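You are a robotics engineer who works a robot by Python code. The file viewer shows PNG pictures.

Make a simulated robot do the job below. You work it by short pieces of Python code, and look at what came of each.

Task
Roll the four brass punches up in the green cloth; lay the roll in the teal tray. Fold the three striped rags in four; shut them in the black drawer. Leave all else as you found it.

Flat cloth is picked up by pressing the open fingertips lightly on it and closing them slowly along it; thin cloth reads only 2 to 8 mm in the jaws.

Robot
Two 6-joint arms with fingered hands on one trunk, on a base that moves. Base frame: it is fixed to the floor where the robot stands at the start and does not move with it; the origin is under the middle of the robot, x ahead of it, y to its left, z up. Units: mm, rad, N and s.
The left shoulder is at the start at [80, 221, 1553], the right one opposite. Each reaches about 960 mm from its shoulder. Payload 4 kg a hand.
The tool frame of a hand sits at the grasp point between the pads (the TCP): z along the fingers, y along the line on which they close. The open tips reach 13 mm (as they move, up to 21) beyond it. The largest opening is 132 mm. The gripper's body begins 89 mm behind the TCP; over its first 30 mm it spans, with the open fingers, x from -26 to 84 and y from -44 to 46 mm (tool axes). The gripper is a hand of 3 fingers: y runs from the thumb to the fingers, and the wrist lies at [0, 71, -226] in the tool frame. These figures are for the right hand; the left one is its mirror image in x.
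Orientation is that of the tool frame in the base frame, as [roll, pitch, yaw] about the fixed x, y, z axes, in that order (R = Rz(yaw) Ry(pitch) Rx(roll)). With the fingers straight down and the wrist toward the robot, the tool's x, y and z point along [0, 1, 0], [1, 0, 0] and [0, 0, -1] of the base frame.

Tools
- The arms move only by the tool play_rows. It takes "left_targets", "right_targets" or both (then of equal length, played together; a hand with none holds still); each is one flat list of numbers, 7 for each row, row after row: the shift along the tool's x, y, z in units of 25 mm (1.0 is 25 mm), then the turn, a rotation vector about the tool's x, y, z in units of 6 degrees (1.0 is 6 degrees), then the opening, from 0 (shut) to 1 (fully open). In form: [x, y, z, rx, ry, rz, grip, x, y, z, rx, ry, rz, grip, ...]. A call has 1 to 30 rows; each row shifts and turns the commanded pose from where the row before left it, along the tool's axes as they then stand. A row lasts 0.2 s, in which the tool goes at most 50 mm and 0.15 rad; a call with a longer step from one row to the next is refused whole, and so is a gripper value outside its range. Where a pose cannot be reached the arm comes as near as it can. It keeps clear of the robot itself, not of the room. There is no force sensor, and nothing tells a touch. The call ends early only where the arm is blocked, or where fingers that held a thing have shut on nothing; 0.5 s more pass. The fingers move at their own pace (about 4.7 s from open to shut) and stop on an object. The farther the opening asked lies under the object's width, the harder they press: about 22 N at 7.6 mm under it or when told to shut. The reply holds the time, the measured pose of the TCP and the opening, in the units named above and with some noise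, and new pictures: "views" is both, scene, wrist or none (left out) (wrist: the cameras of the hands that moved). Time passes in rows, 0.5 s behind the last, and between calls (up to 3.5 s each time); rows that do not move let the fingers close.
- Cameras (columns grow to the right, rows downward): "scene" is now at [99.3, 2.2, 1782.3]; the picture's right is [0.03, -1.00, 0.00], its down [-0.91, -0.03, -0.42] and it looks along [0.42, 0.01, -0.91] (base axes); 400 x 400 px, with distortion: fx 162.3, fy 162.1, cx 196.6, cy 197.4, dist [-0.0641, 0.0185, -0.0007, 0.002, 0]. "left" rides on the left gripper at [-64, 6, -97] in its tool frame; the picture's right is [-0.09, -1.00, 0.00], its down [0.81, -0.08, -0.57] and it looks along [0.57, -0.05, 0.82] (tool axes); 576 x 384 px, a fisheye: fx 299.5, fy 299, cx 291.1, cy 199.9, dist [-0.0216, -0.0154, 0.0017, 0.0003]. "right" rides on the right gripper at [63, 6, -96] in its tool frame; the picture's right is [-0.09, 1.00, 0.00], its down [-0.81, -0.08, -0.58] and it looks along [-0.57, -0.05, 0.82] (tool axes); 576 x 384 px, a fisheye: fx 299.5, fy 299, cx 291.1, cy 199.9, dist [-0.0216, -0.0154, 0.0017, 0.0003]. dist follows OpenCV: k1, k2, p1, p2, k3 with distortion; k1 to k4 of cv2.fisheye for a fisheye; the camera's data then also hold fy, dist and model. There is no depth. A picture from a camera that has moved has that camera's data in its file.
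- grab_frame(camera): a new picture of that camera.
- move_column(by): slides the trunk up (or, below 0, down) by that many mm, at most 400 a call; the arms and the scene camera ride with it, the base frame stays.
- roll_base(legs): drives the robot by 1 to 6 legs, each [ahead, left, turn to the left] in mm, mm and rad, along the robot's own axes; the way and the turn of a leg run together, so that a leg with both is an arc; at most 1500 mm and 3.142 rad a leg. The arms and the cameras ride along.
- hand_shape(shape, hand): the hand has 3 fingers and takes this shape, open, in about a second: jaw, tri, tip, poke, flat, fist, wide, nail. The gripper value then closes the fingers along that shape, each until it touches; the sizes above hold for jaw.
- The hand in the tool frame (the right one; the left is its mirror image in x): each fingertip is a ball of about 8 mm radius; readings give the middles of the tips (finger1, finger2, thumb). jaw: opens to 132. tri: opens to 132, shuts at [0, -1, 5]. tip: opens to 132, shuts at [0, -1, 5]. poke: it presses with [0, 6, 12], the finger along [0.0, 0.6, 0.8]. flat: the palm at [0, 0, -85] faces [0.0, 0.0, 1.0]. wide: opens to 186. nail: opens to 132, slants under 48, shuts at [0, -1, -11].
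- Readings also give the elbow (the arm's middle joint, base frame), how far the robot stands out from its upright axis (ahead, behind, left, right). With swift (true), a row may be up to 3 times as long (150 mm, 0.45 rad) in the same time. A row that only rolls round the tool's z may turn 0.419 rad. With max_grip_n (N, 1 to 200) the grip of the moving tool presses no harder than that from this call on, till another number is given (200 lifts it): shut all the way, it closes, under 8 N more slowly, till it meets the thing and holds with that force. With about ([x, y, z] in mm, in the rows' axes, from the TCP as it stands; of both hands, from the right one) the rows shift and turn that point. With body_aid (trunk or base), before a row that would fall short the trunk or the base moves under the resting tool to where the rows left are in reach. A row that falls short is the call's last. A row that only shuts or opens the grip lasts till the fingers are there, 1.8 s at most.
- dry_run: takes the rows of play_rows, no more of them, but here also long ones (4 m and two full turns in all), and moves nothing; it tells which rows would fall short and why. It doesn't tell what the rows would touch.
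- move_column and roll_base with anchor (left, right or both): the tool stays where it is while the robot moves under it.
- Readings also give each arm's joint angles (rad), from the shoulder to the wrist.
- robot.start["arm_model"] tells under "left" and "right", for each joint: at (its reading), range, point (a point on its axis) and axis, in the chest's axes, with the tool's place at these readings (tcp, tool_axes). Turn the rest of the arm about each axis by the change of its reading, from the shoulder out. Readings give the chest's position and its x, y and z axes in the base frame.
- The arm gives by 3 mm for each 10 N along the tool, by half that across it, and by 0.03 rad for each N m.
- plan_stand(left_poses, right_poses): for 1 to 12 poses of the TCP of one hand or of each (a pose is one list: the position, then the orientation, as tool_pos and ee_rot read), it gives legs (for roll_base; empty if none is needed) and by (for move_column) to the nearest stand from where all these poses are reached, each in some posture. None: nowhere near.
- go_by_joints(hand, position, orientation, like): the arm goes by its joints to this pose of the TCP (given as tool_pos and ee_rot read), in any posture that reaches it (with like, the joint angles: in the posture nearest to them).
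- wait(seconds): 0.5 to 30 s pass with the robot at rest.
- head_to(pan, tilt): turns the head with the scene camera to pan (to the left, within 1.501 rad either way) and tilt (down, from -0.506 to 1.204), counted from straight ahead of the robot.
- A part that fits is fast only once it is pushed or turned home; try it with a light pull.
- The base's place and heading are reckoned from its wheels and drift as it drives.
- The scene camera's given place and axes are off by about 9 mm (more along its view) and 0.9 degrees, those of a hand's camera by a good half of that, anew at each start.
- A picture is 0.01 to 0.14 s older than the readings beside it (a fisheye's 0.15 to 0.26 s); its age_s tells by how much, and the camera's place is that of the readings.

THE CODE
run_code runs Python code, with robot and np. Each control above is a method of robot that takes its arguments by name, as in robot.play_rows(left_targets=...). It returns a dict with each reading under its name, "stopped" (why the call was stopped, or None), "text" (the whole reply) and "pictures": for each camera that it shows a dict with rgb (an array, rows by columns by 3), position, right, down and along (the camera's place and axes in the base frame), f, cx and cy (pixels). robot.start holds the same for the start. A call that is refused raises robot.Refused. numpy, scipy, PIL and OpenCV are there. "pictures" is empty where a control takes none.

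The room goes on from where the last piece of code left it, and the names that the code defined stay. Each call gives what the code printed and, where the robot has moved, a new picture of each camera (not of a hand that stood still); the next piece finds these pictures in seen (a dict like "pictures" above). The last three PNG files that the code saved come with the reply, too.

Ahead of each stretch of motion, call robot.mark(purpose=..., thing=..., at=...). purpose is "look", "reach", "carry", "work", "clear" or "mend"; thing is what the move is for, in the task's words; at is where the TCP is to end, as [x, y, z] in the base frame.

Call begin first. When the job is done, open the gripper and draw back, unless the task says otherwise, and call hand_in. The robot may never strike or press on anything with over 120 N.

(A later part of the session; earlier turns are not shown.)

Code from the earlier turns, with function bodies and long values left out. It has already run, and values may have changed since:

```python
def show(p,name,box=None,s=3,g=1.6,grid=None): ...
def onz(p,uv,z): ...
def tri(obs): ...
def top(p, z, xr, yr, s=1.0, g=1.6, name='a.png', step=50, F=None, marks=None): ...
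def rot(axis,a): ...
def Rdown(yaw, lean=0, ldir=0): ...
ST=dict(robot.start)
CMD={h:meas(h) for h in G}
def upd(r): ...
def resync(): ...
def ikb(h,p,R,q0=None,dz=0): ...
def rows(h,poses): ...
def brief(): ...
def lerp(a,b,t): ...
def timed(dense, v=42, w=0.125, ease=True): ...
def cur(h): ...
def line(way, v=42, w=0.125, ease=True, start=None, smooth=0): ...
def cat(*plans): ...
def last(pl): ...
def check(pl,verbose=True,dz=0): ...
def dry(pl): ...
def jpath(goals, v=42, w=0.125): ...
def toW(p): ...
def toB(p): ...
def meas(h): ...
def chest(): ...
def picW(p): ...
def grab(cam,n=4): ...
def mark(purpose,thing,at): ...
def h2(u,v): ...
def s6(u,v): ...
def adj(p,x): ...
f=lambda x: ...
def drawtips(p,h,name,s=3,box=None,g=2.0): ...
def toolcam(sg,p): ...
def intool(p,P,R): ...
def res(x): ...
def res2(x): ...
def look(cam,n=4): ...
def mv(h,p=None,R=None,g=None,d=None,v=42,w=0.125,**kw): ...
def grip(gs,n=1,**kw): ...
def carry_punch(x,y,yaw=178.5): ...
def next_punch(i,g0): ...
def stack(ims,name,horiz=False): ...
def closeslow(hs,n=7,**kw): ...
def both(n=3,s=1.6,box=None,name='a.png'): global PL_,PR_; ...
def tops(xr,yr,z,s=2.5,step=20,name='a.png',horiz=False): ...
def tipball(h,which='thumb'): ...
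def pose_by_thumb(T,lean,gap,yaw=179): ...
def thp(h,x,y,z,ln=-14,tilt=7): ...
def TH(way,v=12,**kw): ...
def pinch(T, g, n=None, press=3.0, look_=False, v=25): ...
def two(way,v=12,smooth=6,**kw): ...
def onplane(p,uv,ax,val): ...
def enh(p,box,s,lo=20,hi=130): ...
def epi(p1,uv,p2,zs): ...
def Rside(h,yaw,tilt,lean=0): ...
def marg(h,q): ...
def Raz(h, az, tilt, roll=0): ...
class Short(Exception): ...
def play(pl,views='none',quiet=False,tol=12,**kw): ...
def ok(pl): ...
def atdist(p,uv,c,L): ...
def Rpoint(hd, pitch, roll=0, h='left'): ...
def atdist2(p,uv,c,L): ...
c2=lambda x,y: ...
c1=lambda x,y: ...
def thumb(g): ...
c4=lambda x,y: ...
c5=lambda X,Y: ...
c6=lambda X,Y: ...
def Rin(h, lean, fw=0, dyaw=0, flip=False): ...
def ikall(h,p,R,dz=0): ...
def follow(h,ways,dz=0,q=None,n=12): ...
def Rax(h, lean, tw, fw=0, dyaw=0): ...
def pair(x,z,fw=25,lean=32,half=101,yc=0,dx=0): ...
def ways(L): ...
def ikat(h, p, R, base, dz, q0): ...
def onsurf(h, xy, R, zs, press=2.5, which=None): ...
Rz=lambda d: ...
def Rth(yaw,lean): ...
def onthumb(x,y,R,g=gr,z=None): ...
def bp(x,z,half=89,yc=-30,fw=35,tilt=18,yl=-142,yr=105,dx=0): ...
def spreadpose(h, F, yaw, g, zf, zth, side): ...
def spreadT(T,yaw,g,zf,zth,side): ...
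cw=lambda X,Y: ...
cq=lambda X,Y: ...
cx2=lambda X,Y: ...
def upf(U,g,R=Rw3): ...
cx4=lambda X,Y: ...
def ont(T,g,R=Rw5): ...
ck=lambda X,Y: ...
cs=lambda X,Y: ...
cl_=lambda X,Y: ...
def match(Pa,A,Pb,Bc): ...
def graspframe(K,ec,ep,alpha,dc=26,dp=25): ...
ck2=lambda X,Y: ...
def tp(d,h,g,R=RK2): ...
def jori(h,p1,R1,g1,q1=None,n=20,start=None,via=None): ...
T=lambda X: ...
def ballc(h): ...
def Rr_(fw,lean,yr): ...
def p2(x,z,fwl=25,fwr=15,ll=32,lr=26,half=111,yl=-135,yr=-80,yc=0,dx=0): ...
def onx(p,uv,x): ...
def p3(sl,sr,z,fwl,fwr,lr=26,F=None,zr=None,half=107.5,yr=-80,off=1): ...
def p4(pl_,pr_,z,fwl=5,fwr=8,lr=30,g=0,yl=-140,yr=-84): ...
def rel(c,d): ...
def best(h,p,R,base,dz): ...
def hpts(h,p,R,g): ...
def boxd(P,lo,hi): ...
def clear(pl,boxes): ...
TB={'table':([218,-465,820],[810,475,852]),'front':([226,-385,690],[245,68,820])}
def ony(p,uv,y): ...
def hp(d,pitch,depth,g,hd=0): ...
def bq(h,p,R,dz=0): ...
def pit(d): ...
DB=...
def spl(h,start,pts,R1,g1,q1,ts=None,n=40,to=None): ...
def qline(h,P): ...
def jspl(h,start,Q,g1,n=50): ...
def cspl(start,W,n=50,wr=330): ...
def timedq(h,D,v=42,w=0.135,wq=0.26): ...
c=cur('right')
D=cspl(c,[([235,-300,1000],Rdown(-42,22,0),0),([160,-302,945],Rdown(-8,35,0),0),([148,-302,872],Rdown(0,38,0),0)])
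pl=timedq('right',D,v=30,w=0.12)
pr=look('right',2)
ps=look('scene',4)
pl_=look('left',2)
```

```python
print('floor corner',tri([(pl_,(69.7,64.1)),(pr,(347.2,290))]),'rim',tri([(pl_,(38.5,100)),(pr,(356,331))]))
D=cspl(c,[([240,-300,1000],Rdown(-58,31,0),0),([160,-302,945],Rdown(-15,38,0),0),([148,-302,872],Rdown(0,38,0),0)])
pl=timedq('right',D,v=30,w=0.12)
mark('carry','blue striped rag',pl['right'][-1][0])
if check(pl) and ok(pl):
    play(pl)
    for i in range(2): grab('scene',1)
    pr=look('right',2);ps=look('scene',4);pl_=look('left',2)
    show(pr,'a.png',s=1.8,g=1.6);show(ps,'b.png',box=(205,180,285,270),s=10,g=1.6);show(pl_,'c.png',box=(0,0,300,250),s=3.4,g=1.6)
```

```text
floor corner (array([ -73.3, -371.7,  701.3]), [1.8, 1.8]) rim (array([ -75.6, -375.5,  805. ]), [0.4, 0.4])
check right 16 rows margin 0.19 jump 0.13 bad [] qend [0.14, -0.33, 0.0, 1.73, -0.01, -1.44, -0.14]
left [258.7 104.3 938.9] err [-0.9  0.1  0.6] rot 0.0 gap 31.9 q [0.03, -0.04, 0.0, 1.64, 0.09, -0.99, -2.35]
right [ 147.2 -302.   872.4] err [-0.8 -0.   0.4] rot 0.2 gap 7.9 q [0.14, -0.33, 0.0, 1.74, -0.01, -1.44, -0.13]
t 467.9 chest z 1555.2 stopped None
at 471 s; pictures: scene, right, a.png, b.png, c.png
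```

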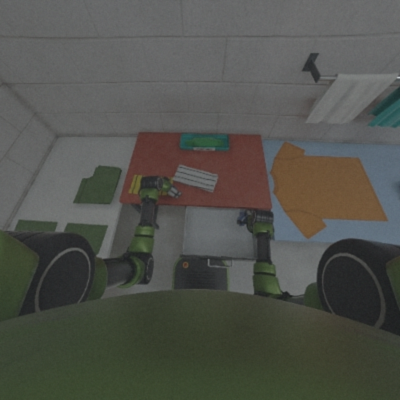

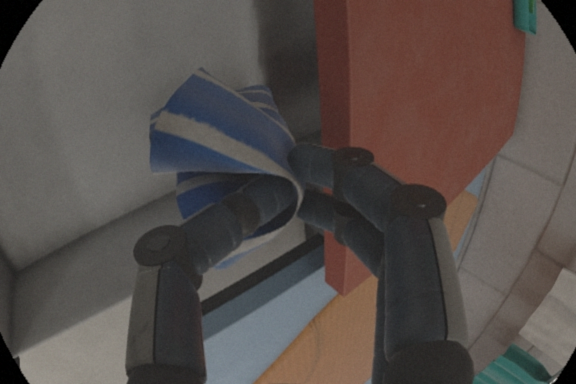

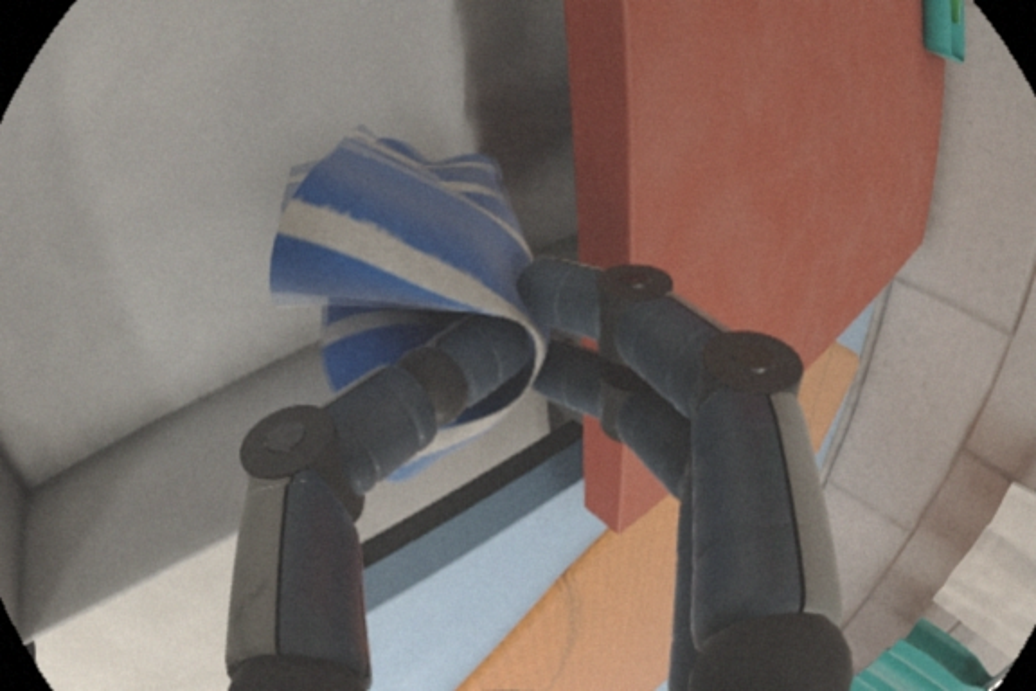

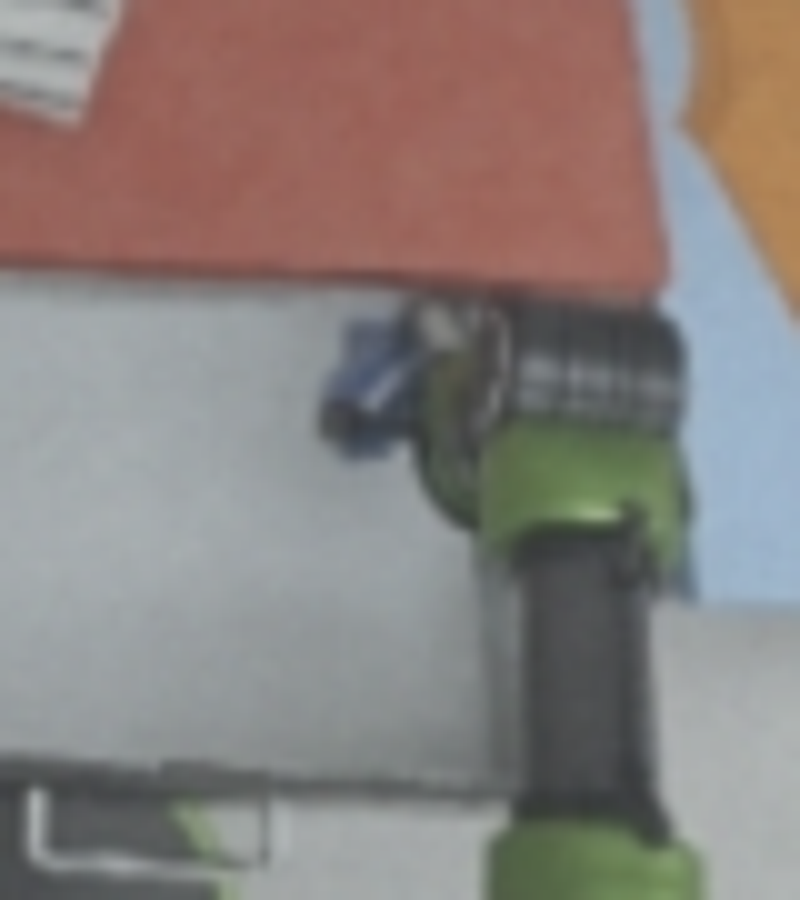

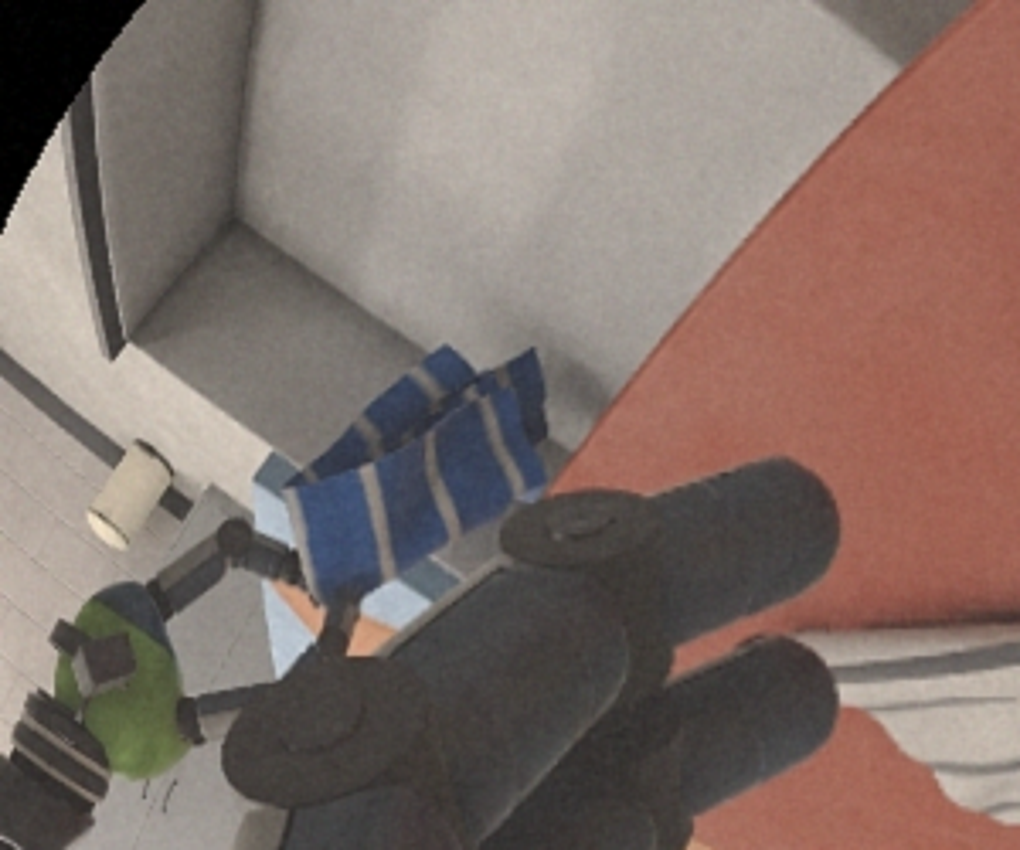

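```python
print('back corner',onz(pr,[(297,141)],701),ony(pr,(305,238),-373))
def Rl_(yaw,side,fw):
    # fingers lead along heading yaw; tips tilt toward the trailing side by side, and forward by fw
    return rot([0,1,0],-np.radians(fw))@Rdown(yaw,side,yaw+180)
c=cur('right')
H0=([142,-322,850],Rl_(90,10,10),0)
D=cspl(c,[([135,-305,868],Rdown(45,26,0),0),H0])
pl0=timedq('right',D,v=30,w=0.11)
lay=[([142,-320,818],Rl_(90,12,8),0),([142,-285,800],Rl_(90,18,6),0),([142,-245,765],Rl_(90,26,5),0),([142,-217,724],Rl_(90,32,4),0),([142,-180,745],Rl_(90,32,4),.2)]
pl1=line({'right':lay},v=14,start=last(pl0),smooth=6)
DB={'table':TB['table'],'front':([-89,-394,689],[-72,72,821]),'wallL':([-89,55,689],[230,68,807]),'wallR':([-89,-386,689],[230,-372,807]),'floor':([-89,-386,689],[400,68,701])}
a=cat(pl0,pl1);clear(a,DB);print(check(a),ok(pl0),ok({'right':a['right'][::1][:30]}));print(np.round(qline('right',a['right'])[::3],2))
```

```text
back corner [[ 282.4 -375.3  701. ]] [ 180.  -373.   838.5]
right table 34.8 row 29 part 7
right front 108.4 row 27 part 6
right wallL 51.9 row 32 part 8
right wallR 37.2 row 18 part 2
right floor 7.7 row 29 part 0
check right 33 rows margin 0.22 jump 0.23 bad [(26, 14), (27, 29), (28, 48), (29, 62), (30, 61), (31, 59), (32, 58)] qend [-0.71, 0.35, 0.0, 0.43, -0.81, -1.79, -0.51]
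right hand would fall short: row 27, 28, 29, 30 (row 27: the arm is stretched; short by 5.0 mm and 0.017 rad; the last pose is in reach with the trunk moved by -150.0 mm; with body_aid the robot looks for a place from which the rows are in reach)
False True False
[[ 0.1 -0.3  0.   1.7 -0.  -1.4 -0.2]
 [ 0.1 -0.3  0.   1.7 -0.2 -1.5 -0.3]
 [-0.  -0.3  0.   1.7 -0.4 -1.5 -0.5]
 [-0.1 -0.3  0.   1.7 -0.6 -1.5 -0.7]
 [-0.1 -0.2  0.   1.6 -0.7 -1.5 -0.9]
 [-0.2 -0.2  0.   1.5 -0.9 -1.5 -1.1]
 [-0.2 -0.1  0.   1.4 -0.9 -1.4 -1.1]
 [-0.3 -0.   0.   1.1 -0.9 -1.5 -0.9]
 [-0.5  0.2  0.   0.8 -0.9 -1.6 -0.7]
 [-0.6  0.3  0.   0.4 -0.9 -1.6 -0.5]
 [-0.7  0.3  0.   0.4 -0.8 -1.8 -0.5]]
at 471 s; pictures: scene
```

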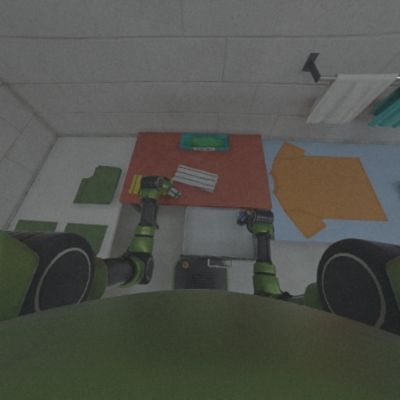

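```python
def mq(h,W,dz,q0):
    q=np.array(q0,float);o=[]
    for w in W:
        q,e=ikb(h,w[0],w[1],q,dz);o.append(round(float(marg(h,q)),2) if e<1 else -round(e))
    return o
def layW(x,y0,sg,yaw,S=26,fw=(10,8,6,5,4)):
    return [([x,y0+sg*d,z],Rl_(yaw,s,f),g) for d,z,s,f,g in zip([0,2,37,77,105,142],[850,818,800,765,724,745],[10,12,10+.35*(S-10),10+.7*(S-10),S,S],list(fw)+[fw[-1]],[0,0,0,0,0,.2])]
for dz in (-80,-110,-140):
  for S_ in (22,30):
    print(dz,S_,'blue',mq('right',layW(142,-322,1,90,S_,(12,10,10,10,10)),dz,[-.2,-.2,0,1.5,-.9,-1.5,-1.1]),'yel',mq('left',layW(142,4,-1,-90,S_,(12,10,10,10,10)),dz,[-.5,-.2,0,1.5,-.9,-1.5,-1.1]),
      'whR',mq('right',layW(5,-110,-1,-90,S_,(14,12,10,10,10)),dz,[-.2,-.4,0,1.8,.7,-1.5,1.1]),'whL',mq('left',layW(5,-170,1,90,S_,(14,12,10,10,10)),dz,[-.5,-.4,0,1.8,.7,-1.5,1.1]))
  print('  pinch',bq('right',[410,8,862],Rdown(-105,1,-105),dz),bq('right',[410,8,862],Rdown(75,1,75),dz),bq('left',[410,8,862],Rdown(75,1,75),dz),bq('left',[410,8,862],Rdown(-105,1,-105),dz),bq('left',[338,297,862],Rdown(-90,1,-90),dz),bq('left',[330,297,1000],Rdown(-90,8,0),dz))
```

```text
-80 22 blue [0.44, 0.44, 0.36, 0.28, 0.29, 0.19] yel [-2, 0.03, 0.04, 0.16, -49, -55] whR [0.53, 0.57, 0.6, 0.44, 0.33, 0.17] whL [0.69, 0.86, 0.81, 0.77, 0.79, 0.72]
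-80 30 blue [0.44, 0.44, 0.32, 0.21, 0.22, 0.13] yel [-2, 0.03, 0.01, -29, -84, -81] whR [0.53, 0.57, 0.61, 0.33, 0.19, 0.05] whL [0.69, 0.86, 0.8, 0.77, 0.82, 0.76]
  pinch -3 -75 -9 -12 0.55 0.32
-110 22 blue [0.38, 0.39, 0.31, 0.22, 0.21, 0.12] yel [-26, -12, -15, 0.03, -32, -39] whR [0.44, 0.55, 0.57, 0.4, 0.27, 0.11] whL [0.65, 0.75, 0.77, 0.74, 0.75, 0.68]
-110 30 blue [0.38, 0.39, 0.27, 0.16, 0.13, 0.04] yel [-26, -12, -24, 0.03, -50, -52] whR [0.44, 0.55, 0.58, 0.28, 0.13, -4] whL [0.65, 0.75, 0.78, 0.73, 0.76, 0.71]
  pinch 0.56 -62 0.47 0.45 0.48 0.25
-140 22 blue [0.33, 0.34, 0.25, 0.17, 0.15, 0.05] yel [-49, -37, -41, -25, -6, -18] whR [0.35, 0.46, 0.53, 0.36, 0.22, 0.06] whL [0.57, 0.66, 0.67, 0.71, 0.71, 0.65]
-140 30 blue [0.33, 0.34, 0.22, 0.11, 0.07, -8] yel [-49, -37, -51, -34, -34, -41] whR [0.35, 0.46, 0.55, 0.24, 0.08, -25] whL [0.57, 0.66, 0.68, 0.7, 0.72, 0.67]
  pinch 0.73 -48 0.47 0.46 0.41 0.19
at 471 s; pictures: none, as the robot has not moved
```

```python
print(bq('left',[338,297,862],Rdown(90,1,90),-105),bq('left',[330,297,1000],Rdown(90,8,0),-105),bq('right',[410,8,862],Rdown(-105,1,-105),-105),mq('right',layW(142,4,-1,-90,24,(14,12,10,10,10)),-105,[-.2,-.4,0,1.8,.7,-1.5,1.1]))
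mark('carry','blue striped rag',CMD['right'][0])
upd(robot.move_column(by=-105,anchor='both'));brief();resync()
```

```text
0.25 -2 0.53 [0.77, 0.89, 0.9, 0.8, 0.72, 0.58]
left [258.7 104.3 939.5] err [-0.9  0.1  1.2] rot 0.1 gap 31.9 q [0.03, -0.02, 0.0, 1.92, 0.08, -1.3, -2.32]
right [ 147.1 -301.4  873.5] err [-0.9  0.6  1.5] rot 0.3 gap 7.9 q [0.14, -0.37, 0.0, 2.08, -0.01, -1.74, -0.13]
t 473.4 chest z 1450.0 stopped None
at 473 s; pictures: scene
```

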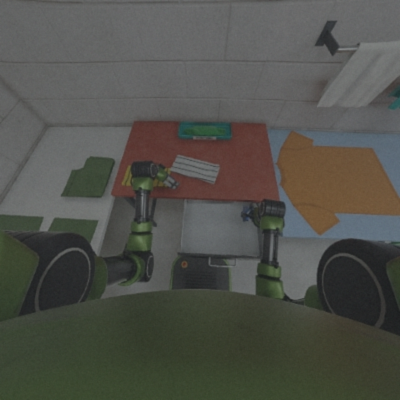

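```python
c=cur('right');WB=layW(140,-322,1,90,22,(12,10,10,10,10))
D=cspl(c,[([132,-305,868],Rdown(45,28,0),0),([136,-318,846],WB[0][1],0)])
pl=timedq('right',D,v=30,w=0.11);clear(pl,DB)
mark('carry','blue striped rag',pl['right'][-1][0])
if check(pl) and ok(pl):
    play(pl)
    for i in range(2): grab('scene',1)
    pr=look('right',2);ps=look('scene',4);pl_=look('left',2)
    show(pr,'a.png',s=1.8,g=1.6);show(ps,'b.png',box=(205,180,285,270),s=10,g=1.6);show(pl_,'c.png',box=(0,0,300,250),s=3.4,g=1.6)
```

```text
right table 57.0 row 0 part 1
right front 129.8 row 12 part 6
right wallL 294.0 row 2 part 6
right wallR 48.6 row 16 part 2
right floor 127.2 row 16 part 0
check right 17 rows margin 0.25 jump 0.08 bad [] qend [-0.21, -0.27, 0.0, 1.87, -0.89, -1.62, -1.3]
left [258.6 104.3 939.1] err [-0.1 -0.  -0.4] rot 0.1 gap 31.9 q [0.03, -0.02, 0.0, 1.92, 0.08, -1.3, -2.33]
right [ 136.5 -317.7  845.6] err [ 0.5  0.3 -0.4] rot 0.2 gap 7.3 q [-0.21, -0.28, 0.0, 1.88, -0.89, -1.62, -1.3]
t 477.4 chest z 1450.2 stopped None
at 479 s; pictures: scene, right, a.png, b.png, c.png
```

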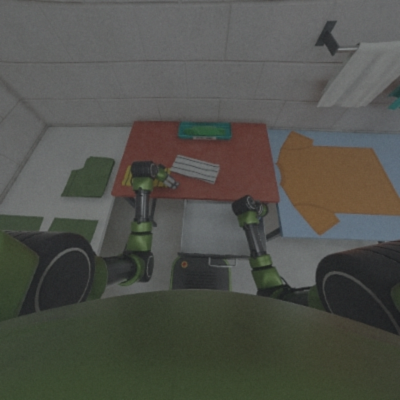

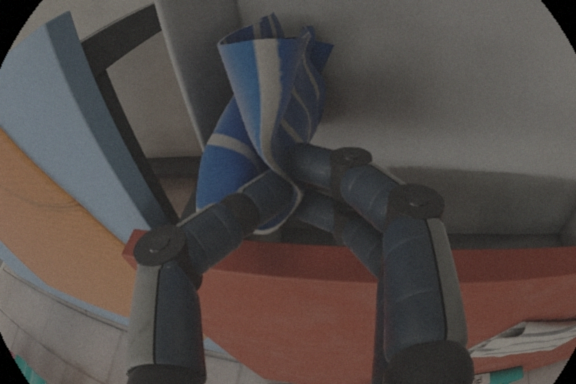

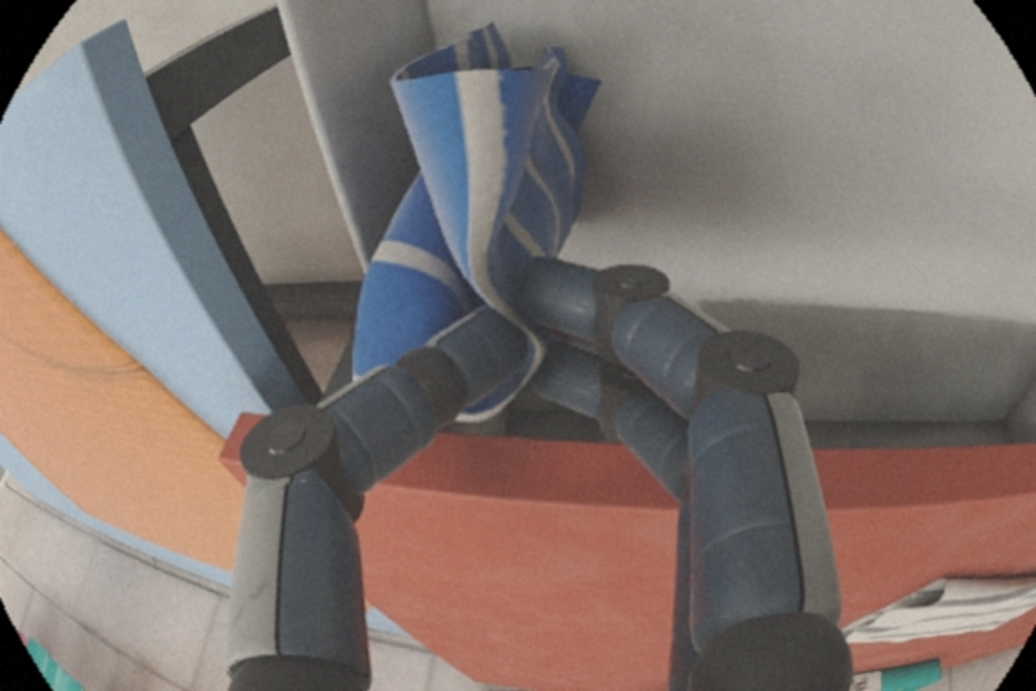

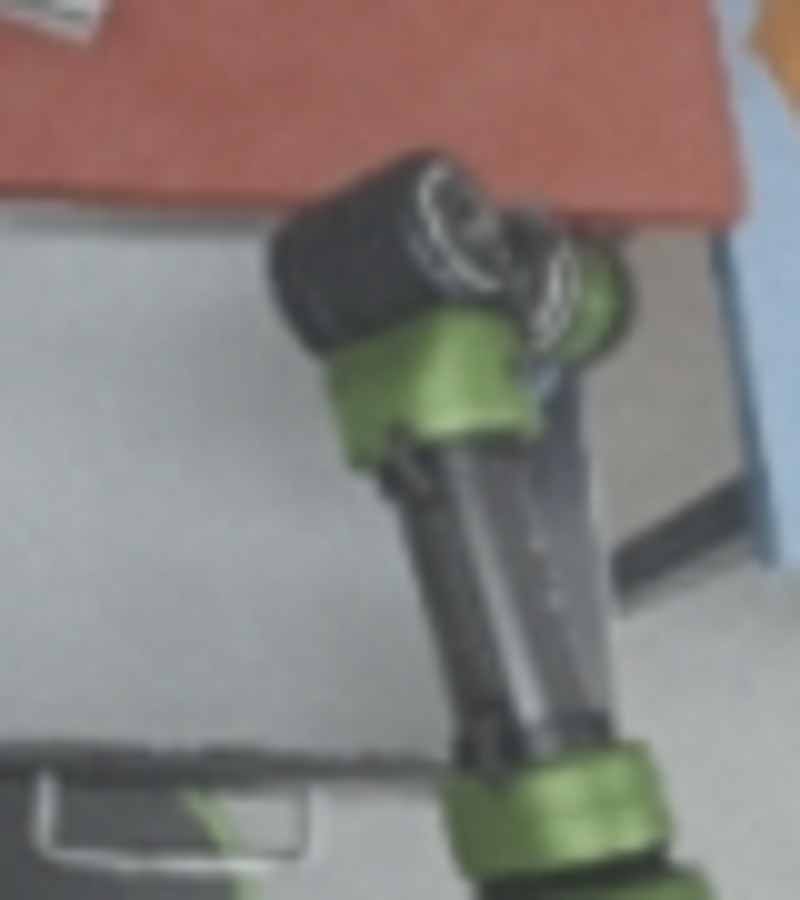

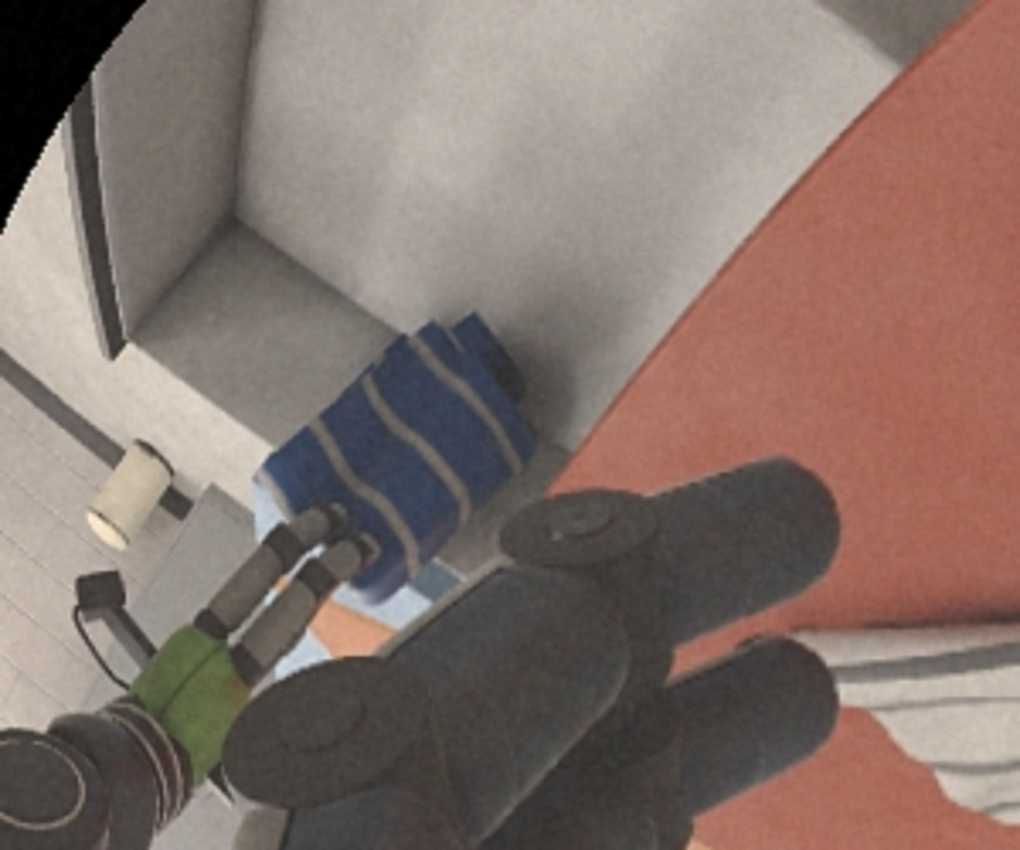

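```python
for a in [(128,94.7),(139.7,92),(118,99),(158,129)]:
    for b in [(332.8,44.4),(309,27),(274,13.5)]:
        X,e=tri([(pl_,a),(pr,b)])
        if e[0]<6: print(a,b,X,e)
print(ony(pl_,(158,129),-320),ony(pl_,(128,94.7),-310),ony(pl_,(75,139),-330),ony(pl_,(110,177),-330))
```

```text
(128, 94.7) (332.8, 44.4) [ 106.5 -300.2  724.6] [3.7, 3.7]
(128, 94.7) (309, 27) [  98.9 -318.7  712.6] [0.0, 0.0]
(128, 94.7) (274, 13.5) [  90.6 -348.   695.8] [1.9, 1.9]
(139.7, 92) (332.8, 44.4) [ 117.2 -302.7  702.8] [0.1, 0.1]
(139.7, 92) (309, 27) [ 109.1 -323.3  688.8] [4.4, 4.4]
(118, 99) (332.8, 44.4) [  98.5 -298.5  744.8] [5.4, 5.4]
(118, 99) (309, 27) [  91.4 -315.1  734.6] [2.1, 2.1]
(118, 99) (274, 13.5) [  83.6 -341.1  720.7] [0.5, 0.5]
[ 188.8 -320.   735.5] [ 100.8 -310.   717.4] [  64.7 -330.   838.2] [ 161.4 -330.   858.8]
at 479 s; pictures: none, as the robot has not moved
```

```python
W_=[([138,-296,836],Rl_(90,12,7),0),([140,-268,814],Rl_(90,16,4),0),([141,-238,775],Rl_(90,20,3),0),([142,-210,727],Rl_(90,22,3),0)]
pl=line({'right':W_},v=13,smooth=6);clear(pl,DB)
mark('work','blue striped rag',pl['right'][-1][0])
if check(pl) and ok(pl):
    play(pl)
    pr=look('right',2);ps=look('scene',4);pl_=look('left',2)
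    show(pr,'a.png',s=1.8,g=1.8);top(ps,703,(0,260),(-400,-100),s=3,g=1.8,name='b.png');show(pl_,'c.png',box=(40,0,240,170),s=5,g=1.6)
```

```text
right table 33.6 row 13 part 7
right front 110.0 row 12 part 6
right wallL 98.8 row 13 part 8
right wallR 51.7 row 0 part 2
right floor 8.4 row 13 part 0
check right 14 rows margin 0.16 jump 0.08 bad [] qend [-0.58, 0.11, 0.0, 1.05, -0.88, -1.81, -0.87]
left [258.7 104.7 938.9] err [ 0.   0.4 -0.6] rot 0.1 gap 31.9 q [0.03, -0.02, 0.0, 1.92, 0.08, -1.3, -2.33]
right [ 142.6 -209.3  726.7] err [ 0.6  0.7 -0.3] rot 0.5 gap 7.3 q [-0.58, 0.09, 0.0, 1.07, -0.88, -1.81, -0.87]
t 482.4 chest z 1450.2 stopped None
at 483 s; pictures: scene, right, a.png, b.png, c.png
```

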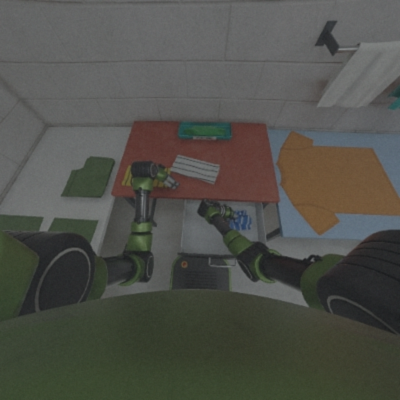

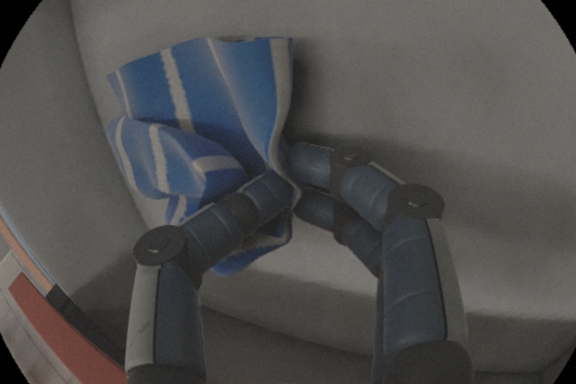

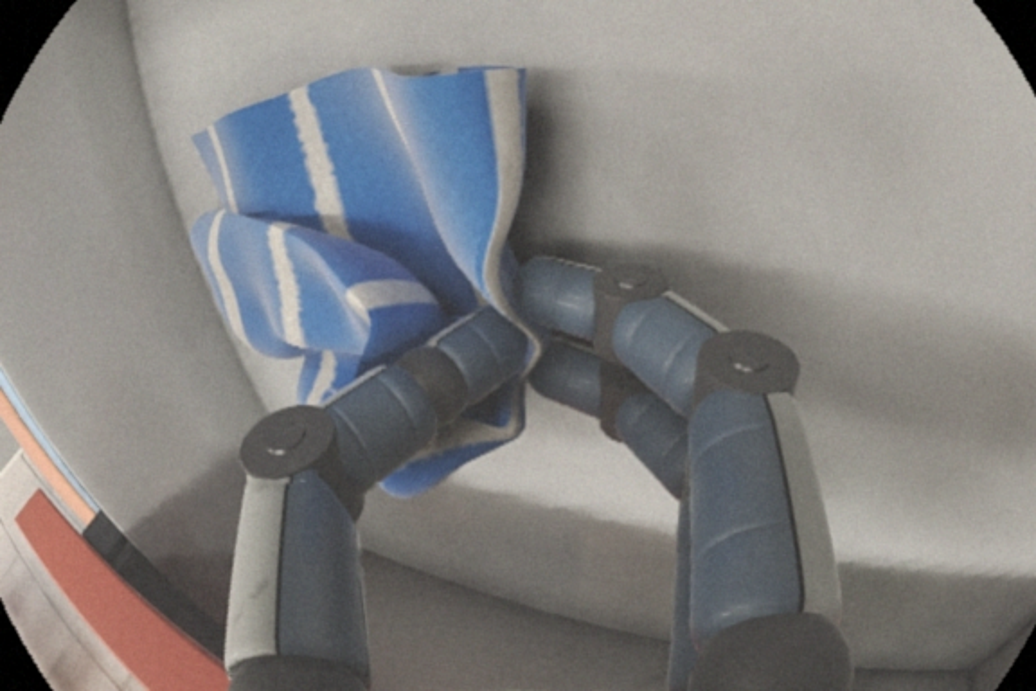

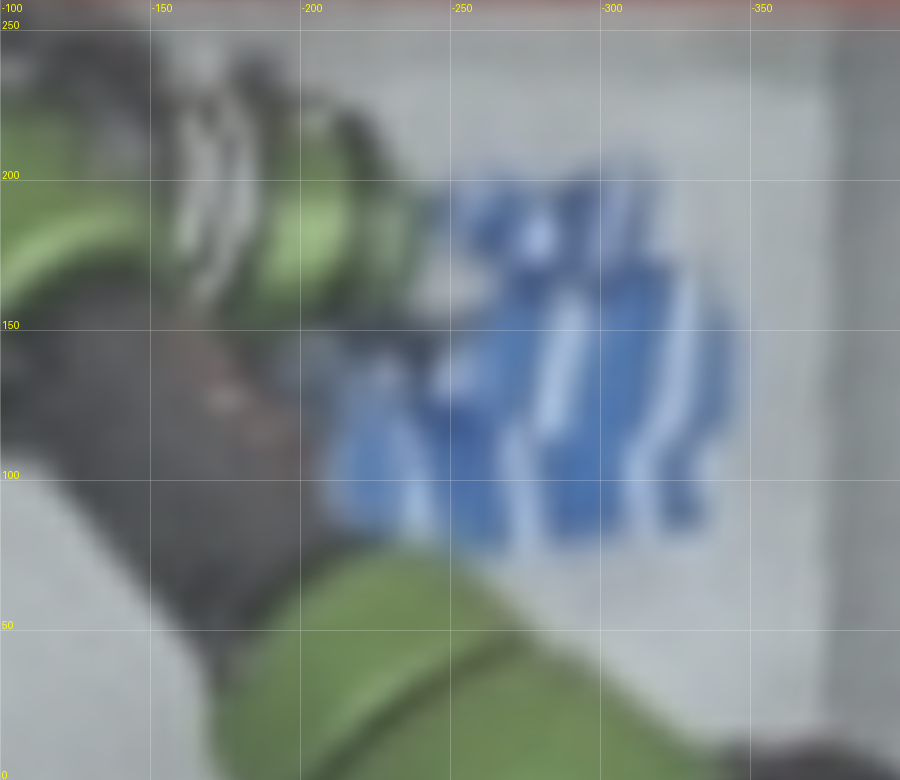

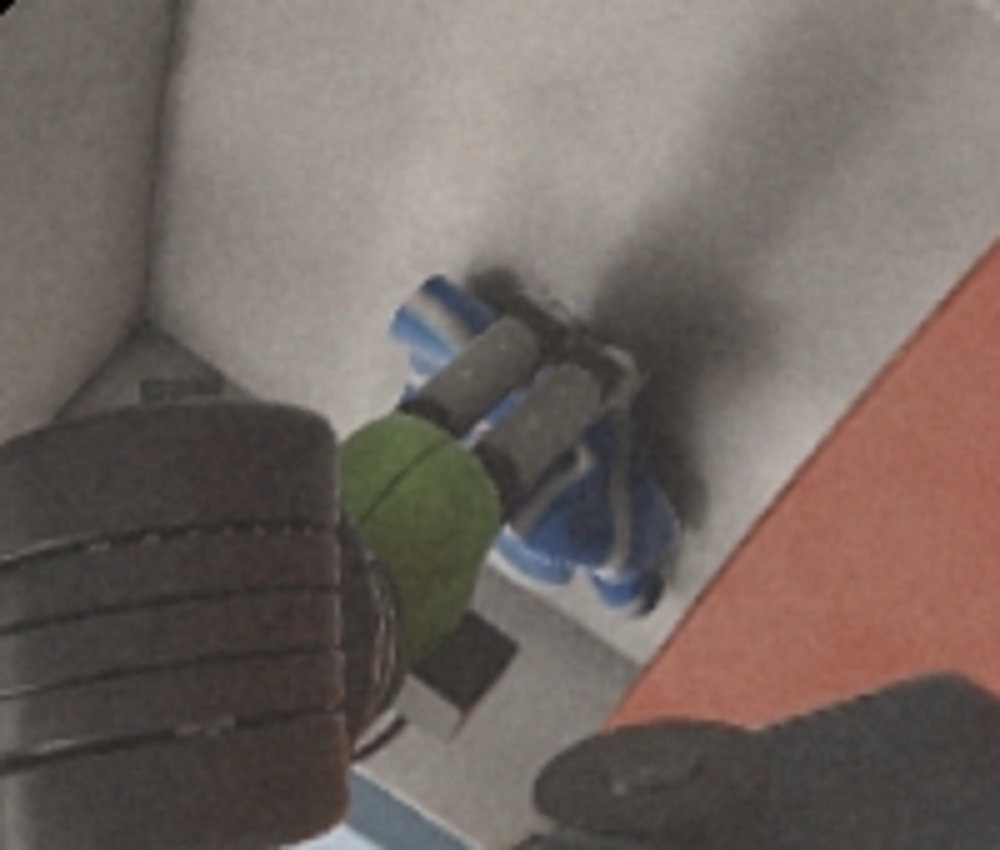

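```python
print(mq('right',[([135,-240,800],Rl_(90,25,3)),([130,-255,865],Rl_(90,28,3))],0,ST['right_joint angles']))
for S_ in (35,45,52):
    print(S_,mq('right',[([140,5,850],Rl_(-90,25,4)),([140,-20,825],Rl_(-90,S_-10,4)),([140,-60,780],Rl_(-90,S_,4)),([140,-105,724],Rl_(-90,S_,4)),([140,-135,745],Rl_(-90,S_,4))],0,[-.2,-.4,0,1.8,.7,-1.5,1.1]))
    clear({'right':[(np.array([140,-105,724.]),Rl_(-90,S_,4),0),(np.array([140,-130,745.]),Rl_(-90,S_,4),.15)]},DB)
```

```text
[0.06, -14]
35 [0.8, 0.76, 0.6, 0.52, 0.42]
right table -15.1 row 1 part 6
right front 152.3 row 0 part 8
right wallL 135.0 row 0 part 5
right wallR 43.3 row 1 part 8
right floor 3.9 row 0 part 1
45 [0.8, 0.69, 0.48, 0.38, 0.29]
right table -15.9 row 1 part 6
right front 149.7 row 0 part 8
right wallL 141.8 row 0 part 2
right wallR 2.1 row 1 part 8
right floor 3.3 row 0 part 1
52 [0.8, 0.62, 0.38, 0.29, 0.21]
right table -11.6 row 1 part 6
right front 151.2 row 0 part 8
right wallL 142.3 row 0 part 2
right wallR -25.9 row 1 part 8
right floor 0.1 row 0 part 4
at 483 s; pictures: none, as the robot has not moved
```

```python
def layW2(x,y0,sg,yaw,S=45,fw=0,s0=22):
    return [([x,y0+sg*d,z],Rl_(yaw,s0+(S-s0)*k,f),g) for d,z,k,f,g in zip([0,22,50,82,112,140],[860,834,810,770,724,745],[0,.15,.5,.85,1,1],[fw+4,fw+2,fw,fw,fw,fw],[0,0,0,0,0,.15])]
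for nm,h,W,q0 in [('R front-left','right',layW2(2,8,-1,-90),[-.2,-.4,0,1.8,.7,-1.5,1.1]),('R back-left','right',layW2(125,8,-1,-90,fw=8),[-.2,-.4,0,1.8,.7,-1.5,1.1]),('L back-right','left',layW2(125,-320,1,90,fw=8),[-.8,-.2,0,1.5,.7,-1.5,1.1]),('L front-right','left',layW2(2,-320,1,90),[-.8,-.4,0,1.8,.7,-1.5,1.1])]:
    print(nm,mq(h,W,0,q0));clear({h:[(np.array(p,float),R,g) for p,R,g in W]},DB)
c=cur('right');W=layW2(2,0,-1,-90)
up=cspl(c,[([136,-228,790],Rl_(90,18,6),0),([122,-232,868],Rl_(85,12,14),0)],n=16)
q1,_=ikb('right',up[-1][0],up[-1][1]);q2,e=ikb('right',[20,-10,880],W[0][1],np.array([-.6,-.4,0,1.8,.7,-1.5,1.1]));print(np.round([q1,q2],2),e)
D=up+jori('right',[20,-10,880],W[0][1],0,q2,n=40,start=up[-1],via=[20,0,10])[1:]
pl=timedq('right',D,v=30,w=0.13);clear(pl,DB);print(check(pl),ok(pl))
```

```text
R front-left [0.59, 0.69, 0.7, 0.46, 0.3, 0.17]
right table 117.0 row 3 part 6
right front 20.1 row 4 part 8
right wallL 55.5 row 0 part 2
right wallR 1.3 row 5 part 8
right floor 4.1 row 4 part 0
R back-left [0.77, 0.85, 0.68, 0.49, 0.38, 0.29]
right table 4.5 row 5 part 6
right front 127.1 row 4 part 8
right wallL 55.5 row 0 part 2
right wallR 0.4 row 5 part 8
right floor 2.5 row 4 part 1
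L back-right [0.96, 1.02, 1.13, 0.98, 0.6, 0.86]
left table 4.5 row 5 part 6
left front 127.1 row 4 part 8
left wallL -2.2 row 5 part 8
left wallR 58.5 row 0 part 2
left floor 2.5 row 4 part 1
L front-right [0.69, 0.81, 0.91, 1.01, 0.84, 0.96]
left table 117.0 row 3 part 6
left front 20.1 row 4 part 8
left wallL -1.2 row 5 part 8
left wallR 58.5 row 0 part 2
left floor 4.1 row 4 part 0
[[-0.5 -0.2  0.   1.9 -0.9 -2.  -1.1]
 [-0.5 -0.4  0.   2.   1.  -1.1  1.8]] 0.0006819833599478628
right table 35.4 row 0 part 7
right front 85.9 row 33 part 1
right wallL 82.2 row 33 part 2
right wallR 108.7 row 2 part 5
right floor 22.1 row 0 part 0
check right 34 rows margin 0.06 jump 0.19 bad [] qend [-0.52, -0.44, 0.0, 2.03, 1.01, -1.09, 1.79]
True True
at 483 s; pictures: scene
```

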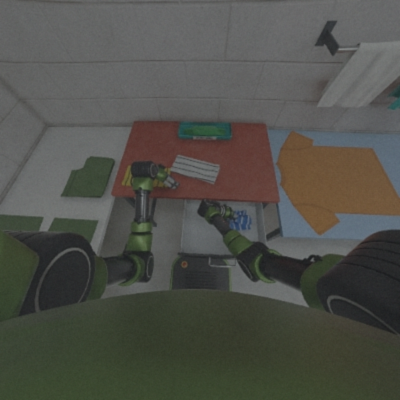

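```python
mark('mend','blue striped rag',pl['right'][-1][0]);play(pl)
for i in range(3): grab('scene',1)
pr=look('right',2);ps=look('scene',4);pl_=look('left',2)
show(pr,'a.png',s=1.8,g=1.6);show(ps,'b.png',box=(160,190,250,280),s=10,g=1.6);show(pl_,'c.png',box=(0,0,330,250),s=3,g=1.6)
```

```text
left [258.8 104.3 938.9] err [ 0.1  0.  -0.6] rot 0.1 gap 31.9 q [0.03, -0.02, 0.0, 1.92, 0.08, -1.3, -2.33]
right [ 20.1 -11.  880.4] err [ 0.1 -1.   0.4] rot 0.4 gap 7.0 q [-0.52, -0.45, 0.0, 2.03, 1.01, -1.09, 1.78]
t 491.5 chest z 1450.2 stopped None
at 494 s; pictures: scene, right, a.png, b.png, c.png
```

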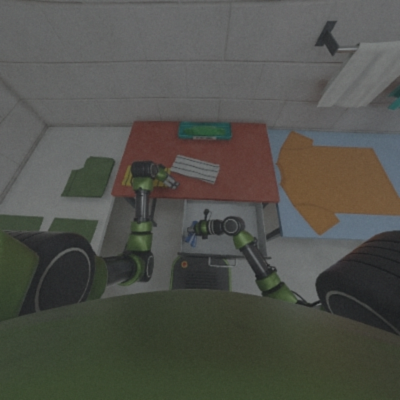

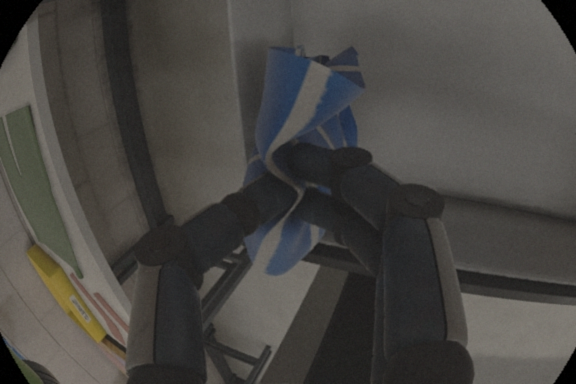

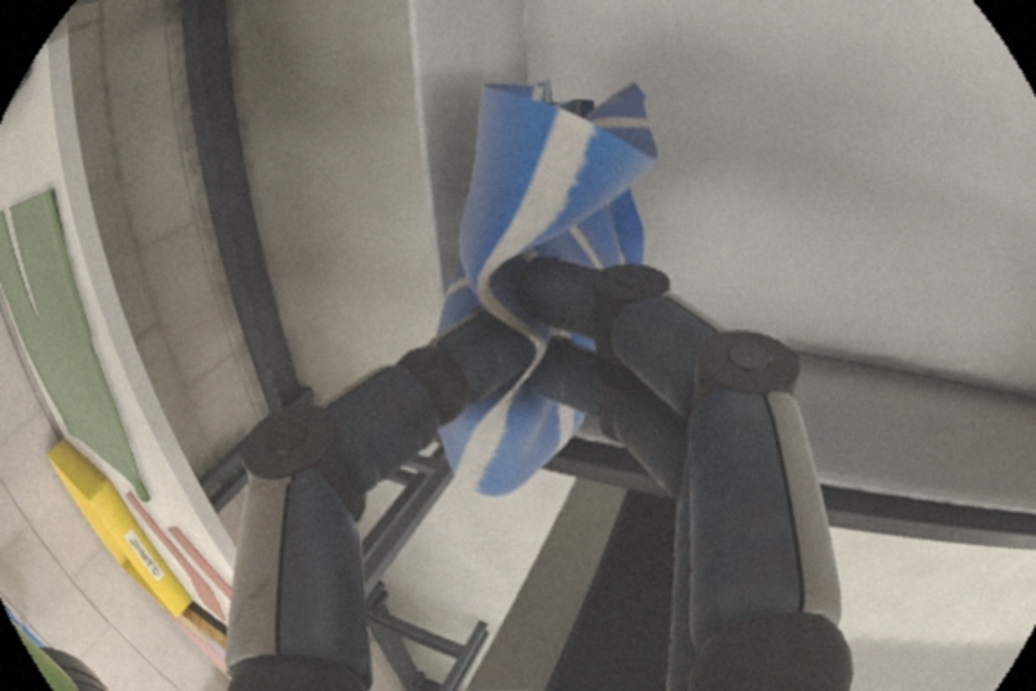

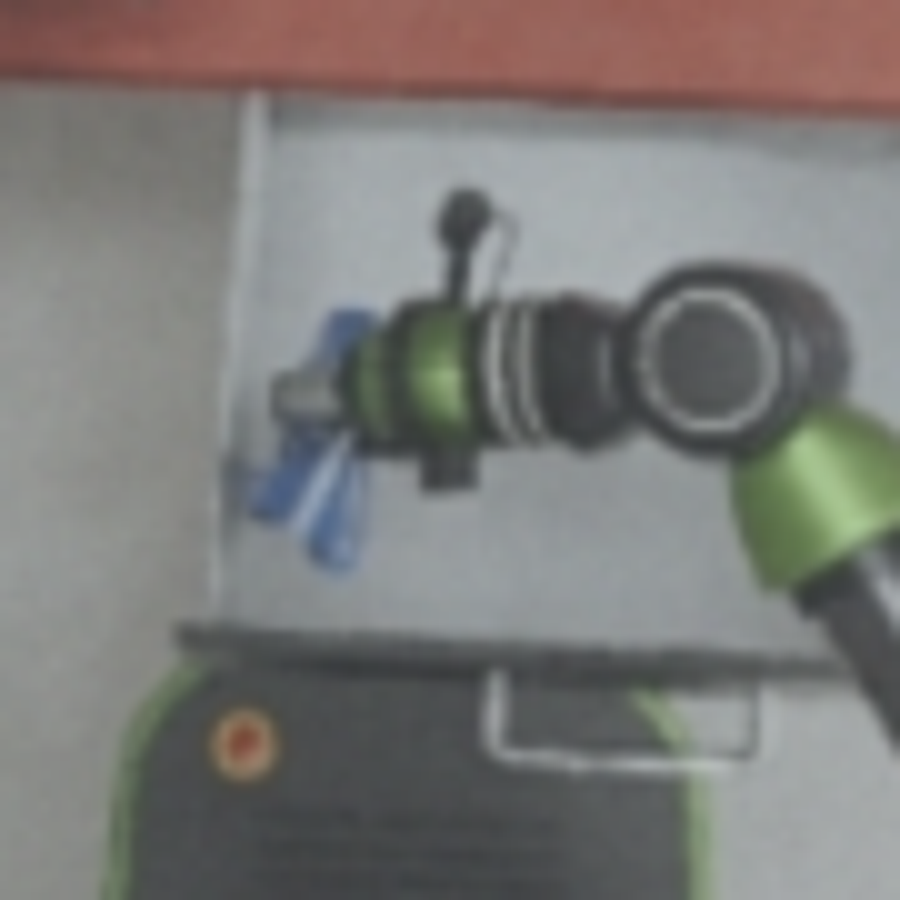

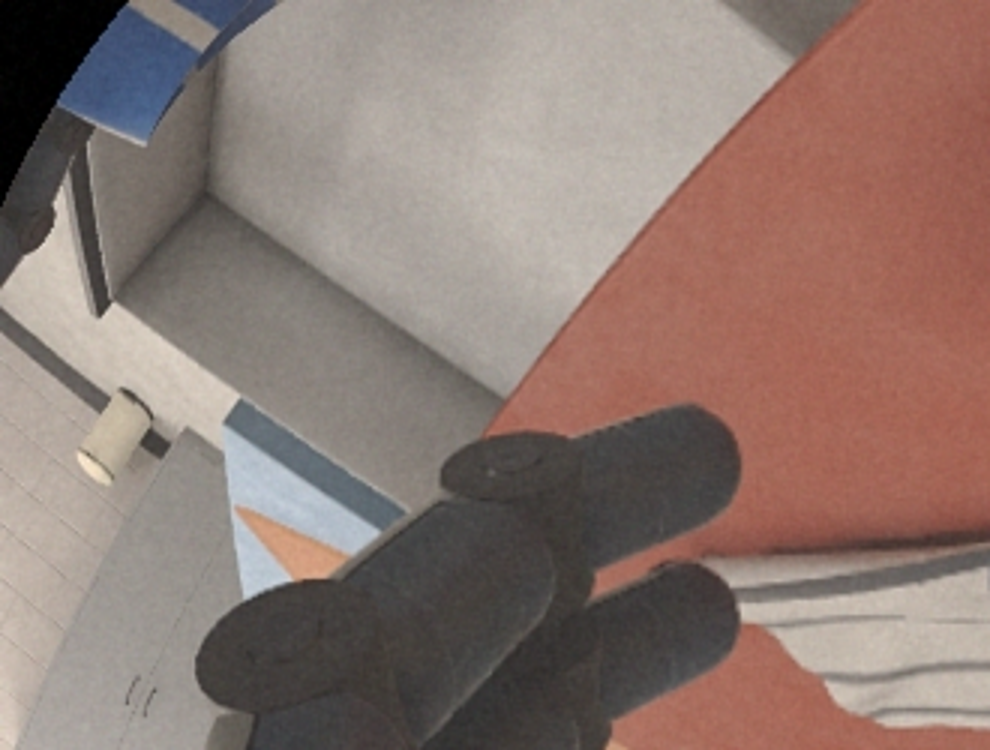

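```python
W_=[([8,8,846],Rl_(-90,20,0),0),([4,-16,829],Rl_(-90,24,0),0),([3,-46,804],Rl_(-90,33,0),0),([3,-78,768],Rl_(-90,42,0),0),([3,-108,726],Rl_(-90,46,0),0)]
pl=line({'right':W_},v=13,smooth=6);clear(pl,DB)
mark('work','blue striped rag',pl['right'][-1][0])
if check(pl) and ok(pl):
    play(pl)
    pr=look('right',2);ps=look('scene',4);pl_=look('left',2)
    show(pr,'a.png',s=1.8,g=1.8);top(ps,703,(-100,130),(-200,100),s=3,g=1.8,name='b.png');show(pl_,'c.png',box=(0,0,300,170),s=3,g=1.6)
```

```text
right table 116.0 row 11 part 6
right front 20.8 row 16 part 8
right wallL 46.4 row 3 part 2
right wallR 2.8 row 16 part 8
right floor 6.1 row 16 part 0
check right 17 rows margin 0.27 jump 0.12 bad [] qend [0.28, -0.24, 0.0, 1.12, 1.34, -1.74, 0.86]
left [258.8 104.2 939. ] err [ 0.1 -0.1 -0.5] rot 0.1 gap 31.9 q [0.03, -0.02, 0.0, 1.92, 0.08, -1.3, -2.33]
right [   3.4 -108.4  726.1] err [ 0.4 -0.4  0.1] rot 0.1 gap 6.5 q [0.28, -0.24, 0.0, 1.13, 1.34, -1.74, 0.86]
t 497.5 chest z 1450.2 stopped None
at 498 s; pictures: scene, right, a.png, b.png, c.png
```

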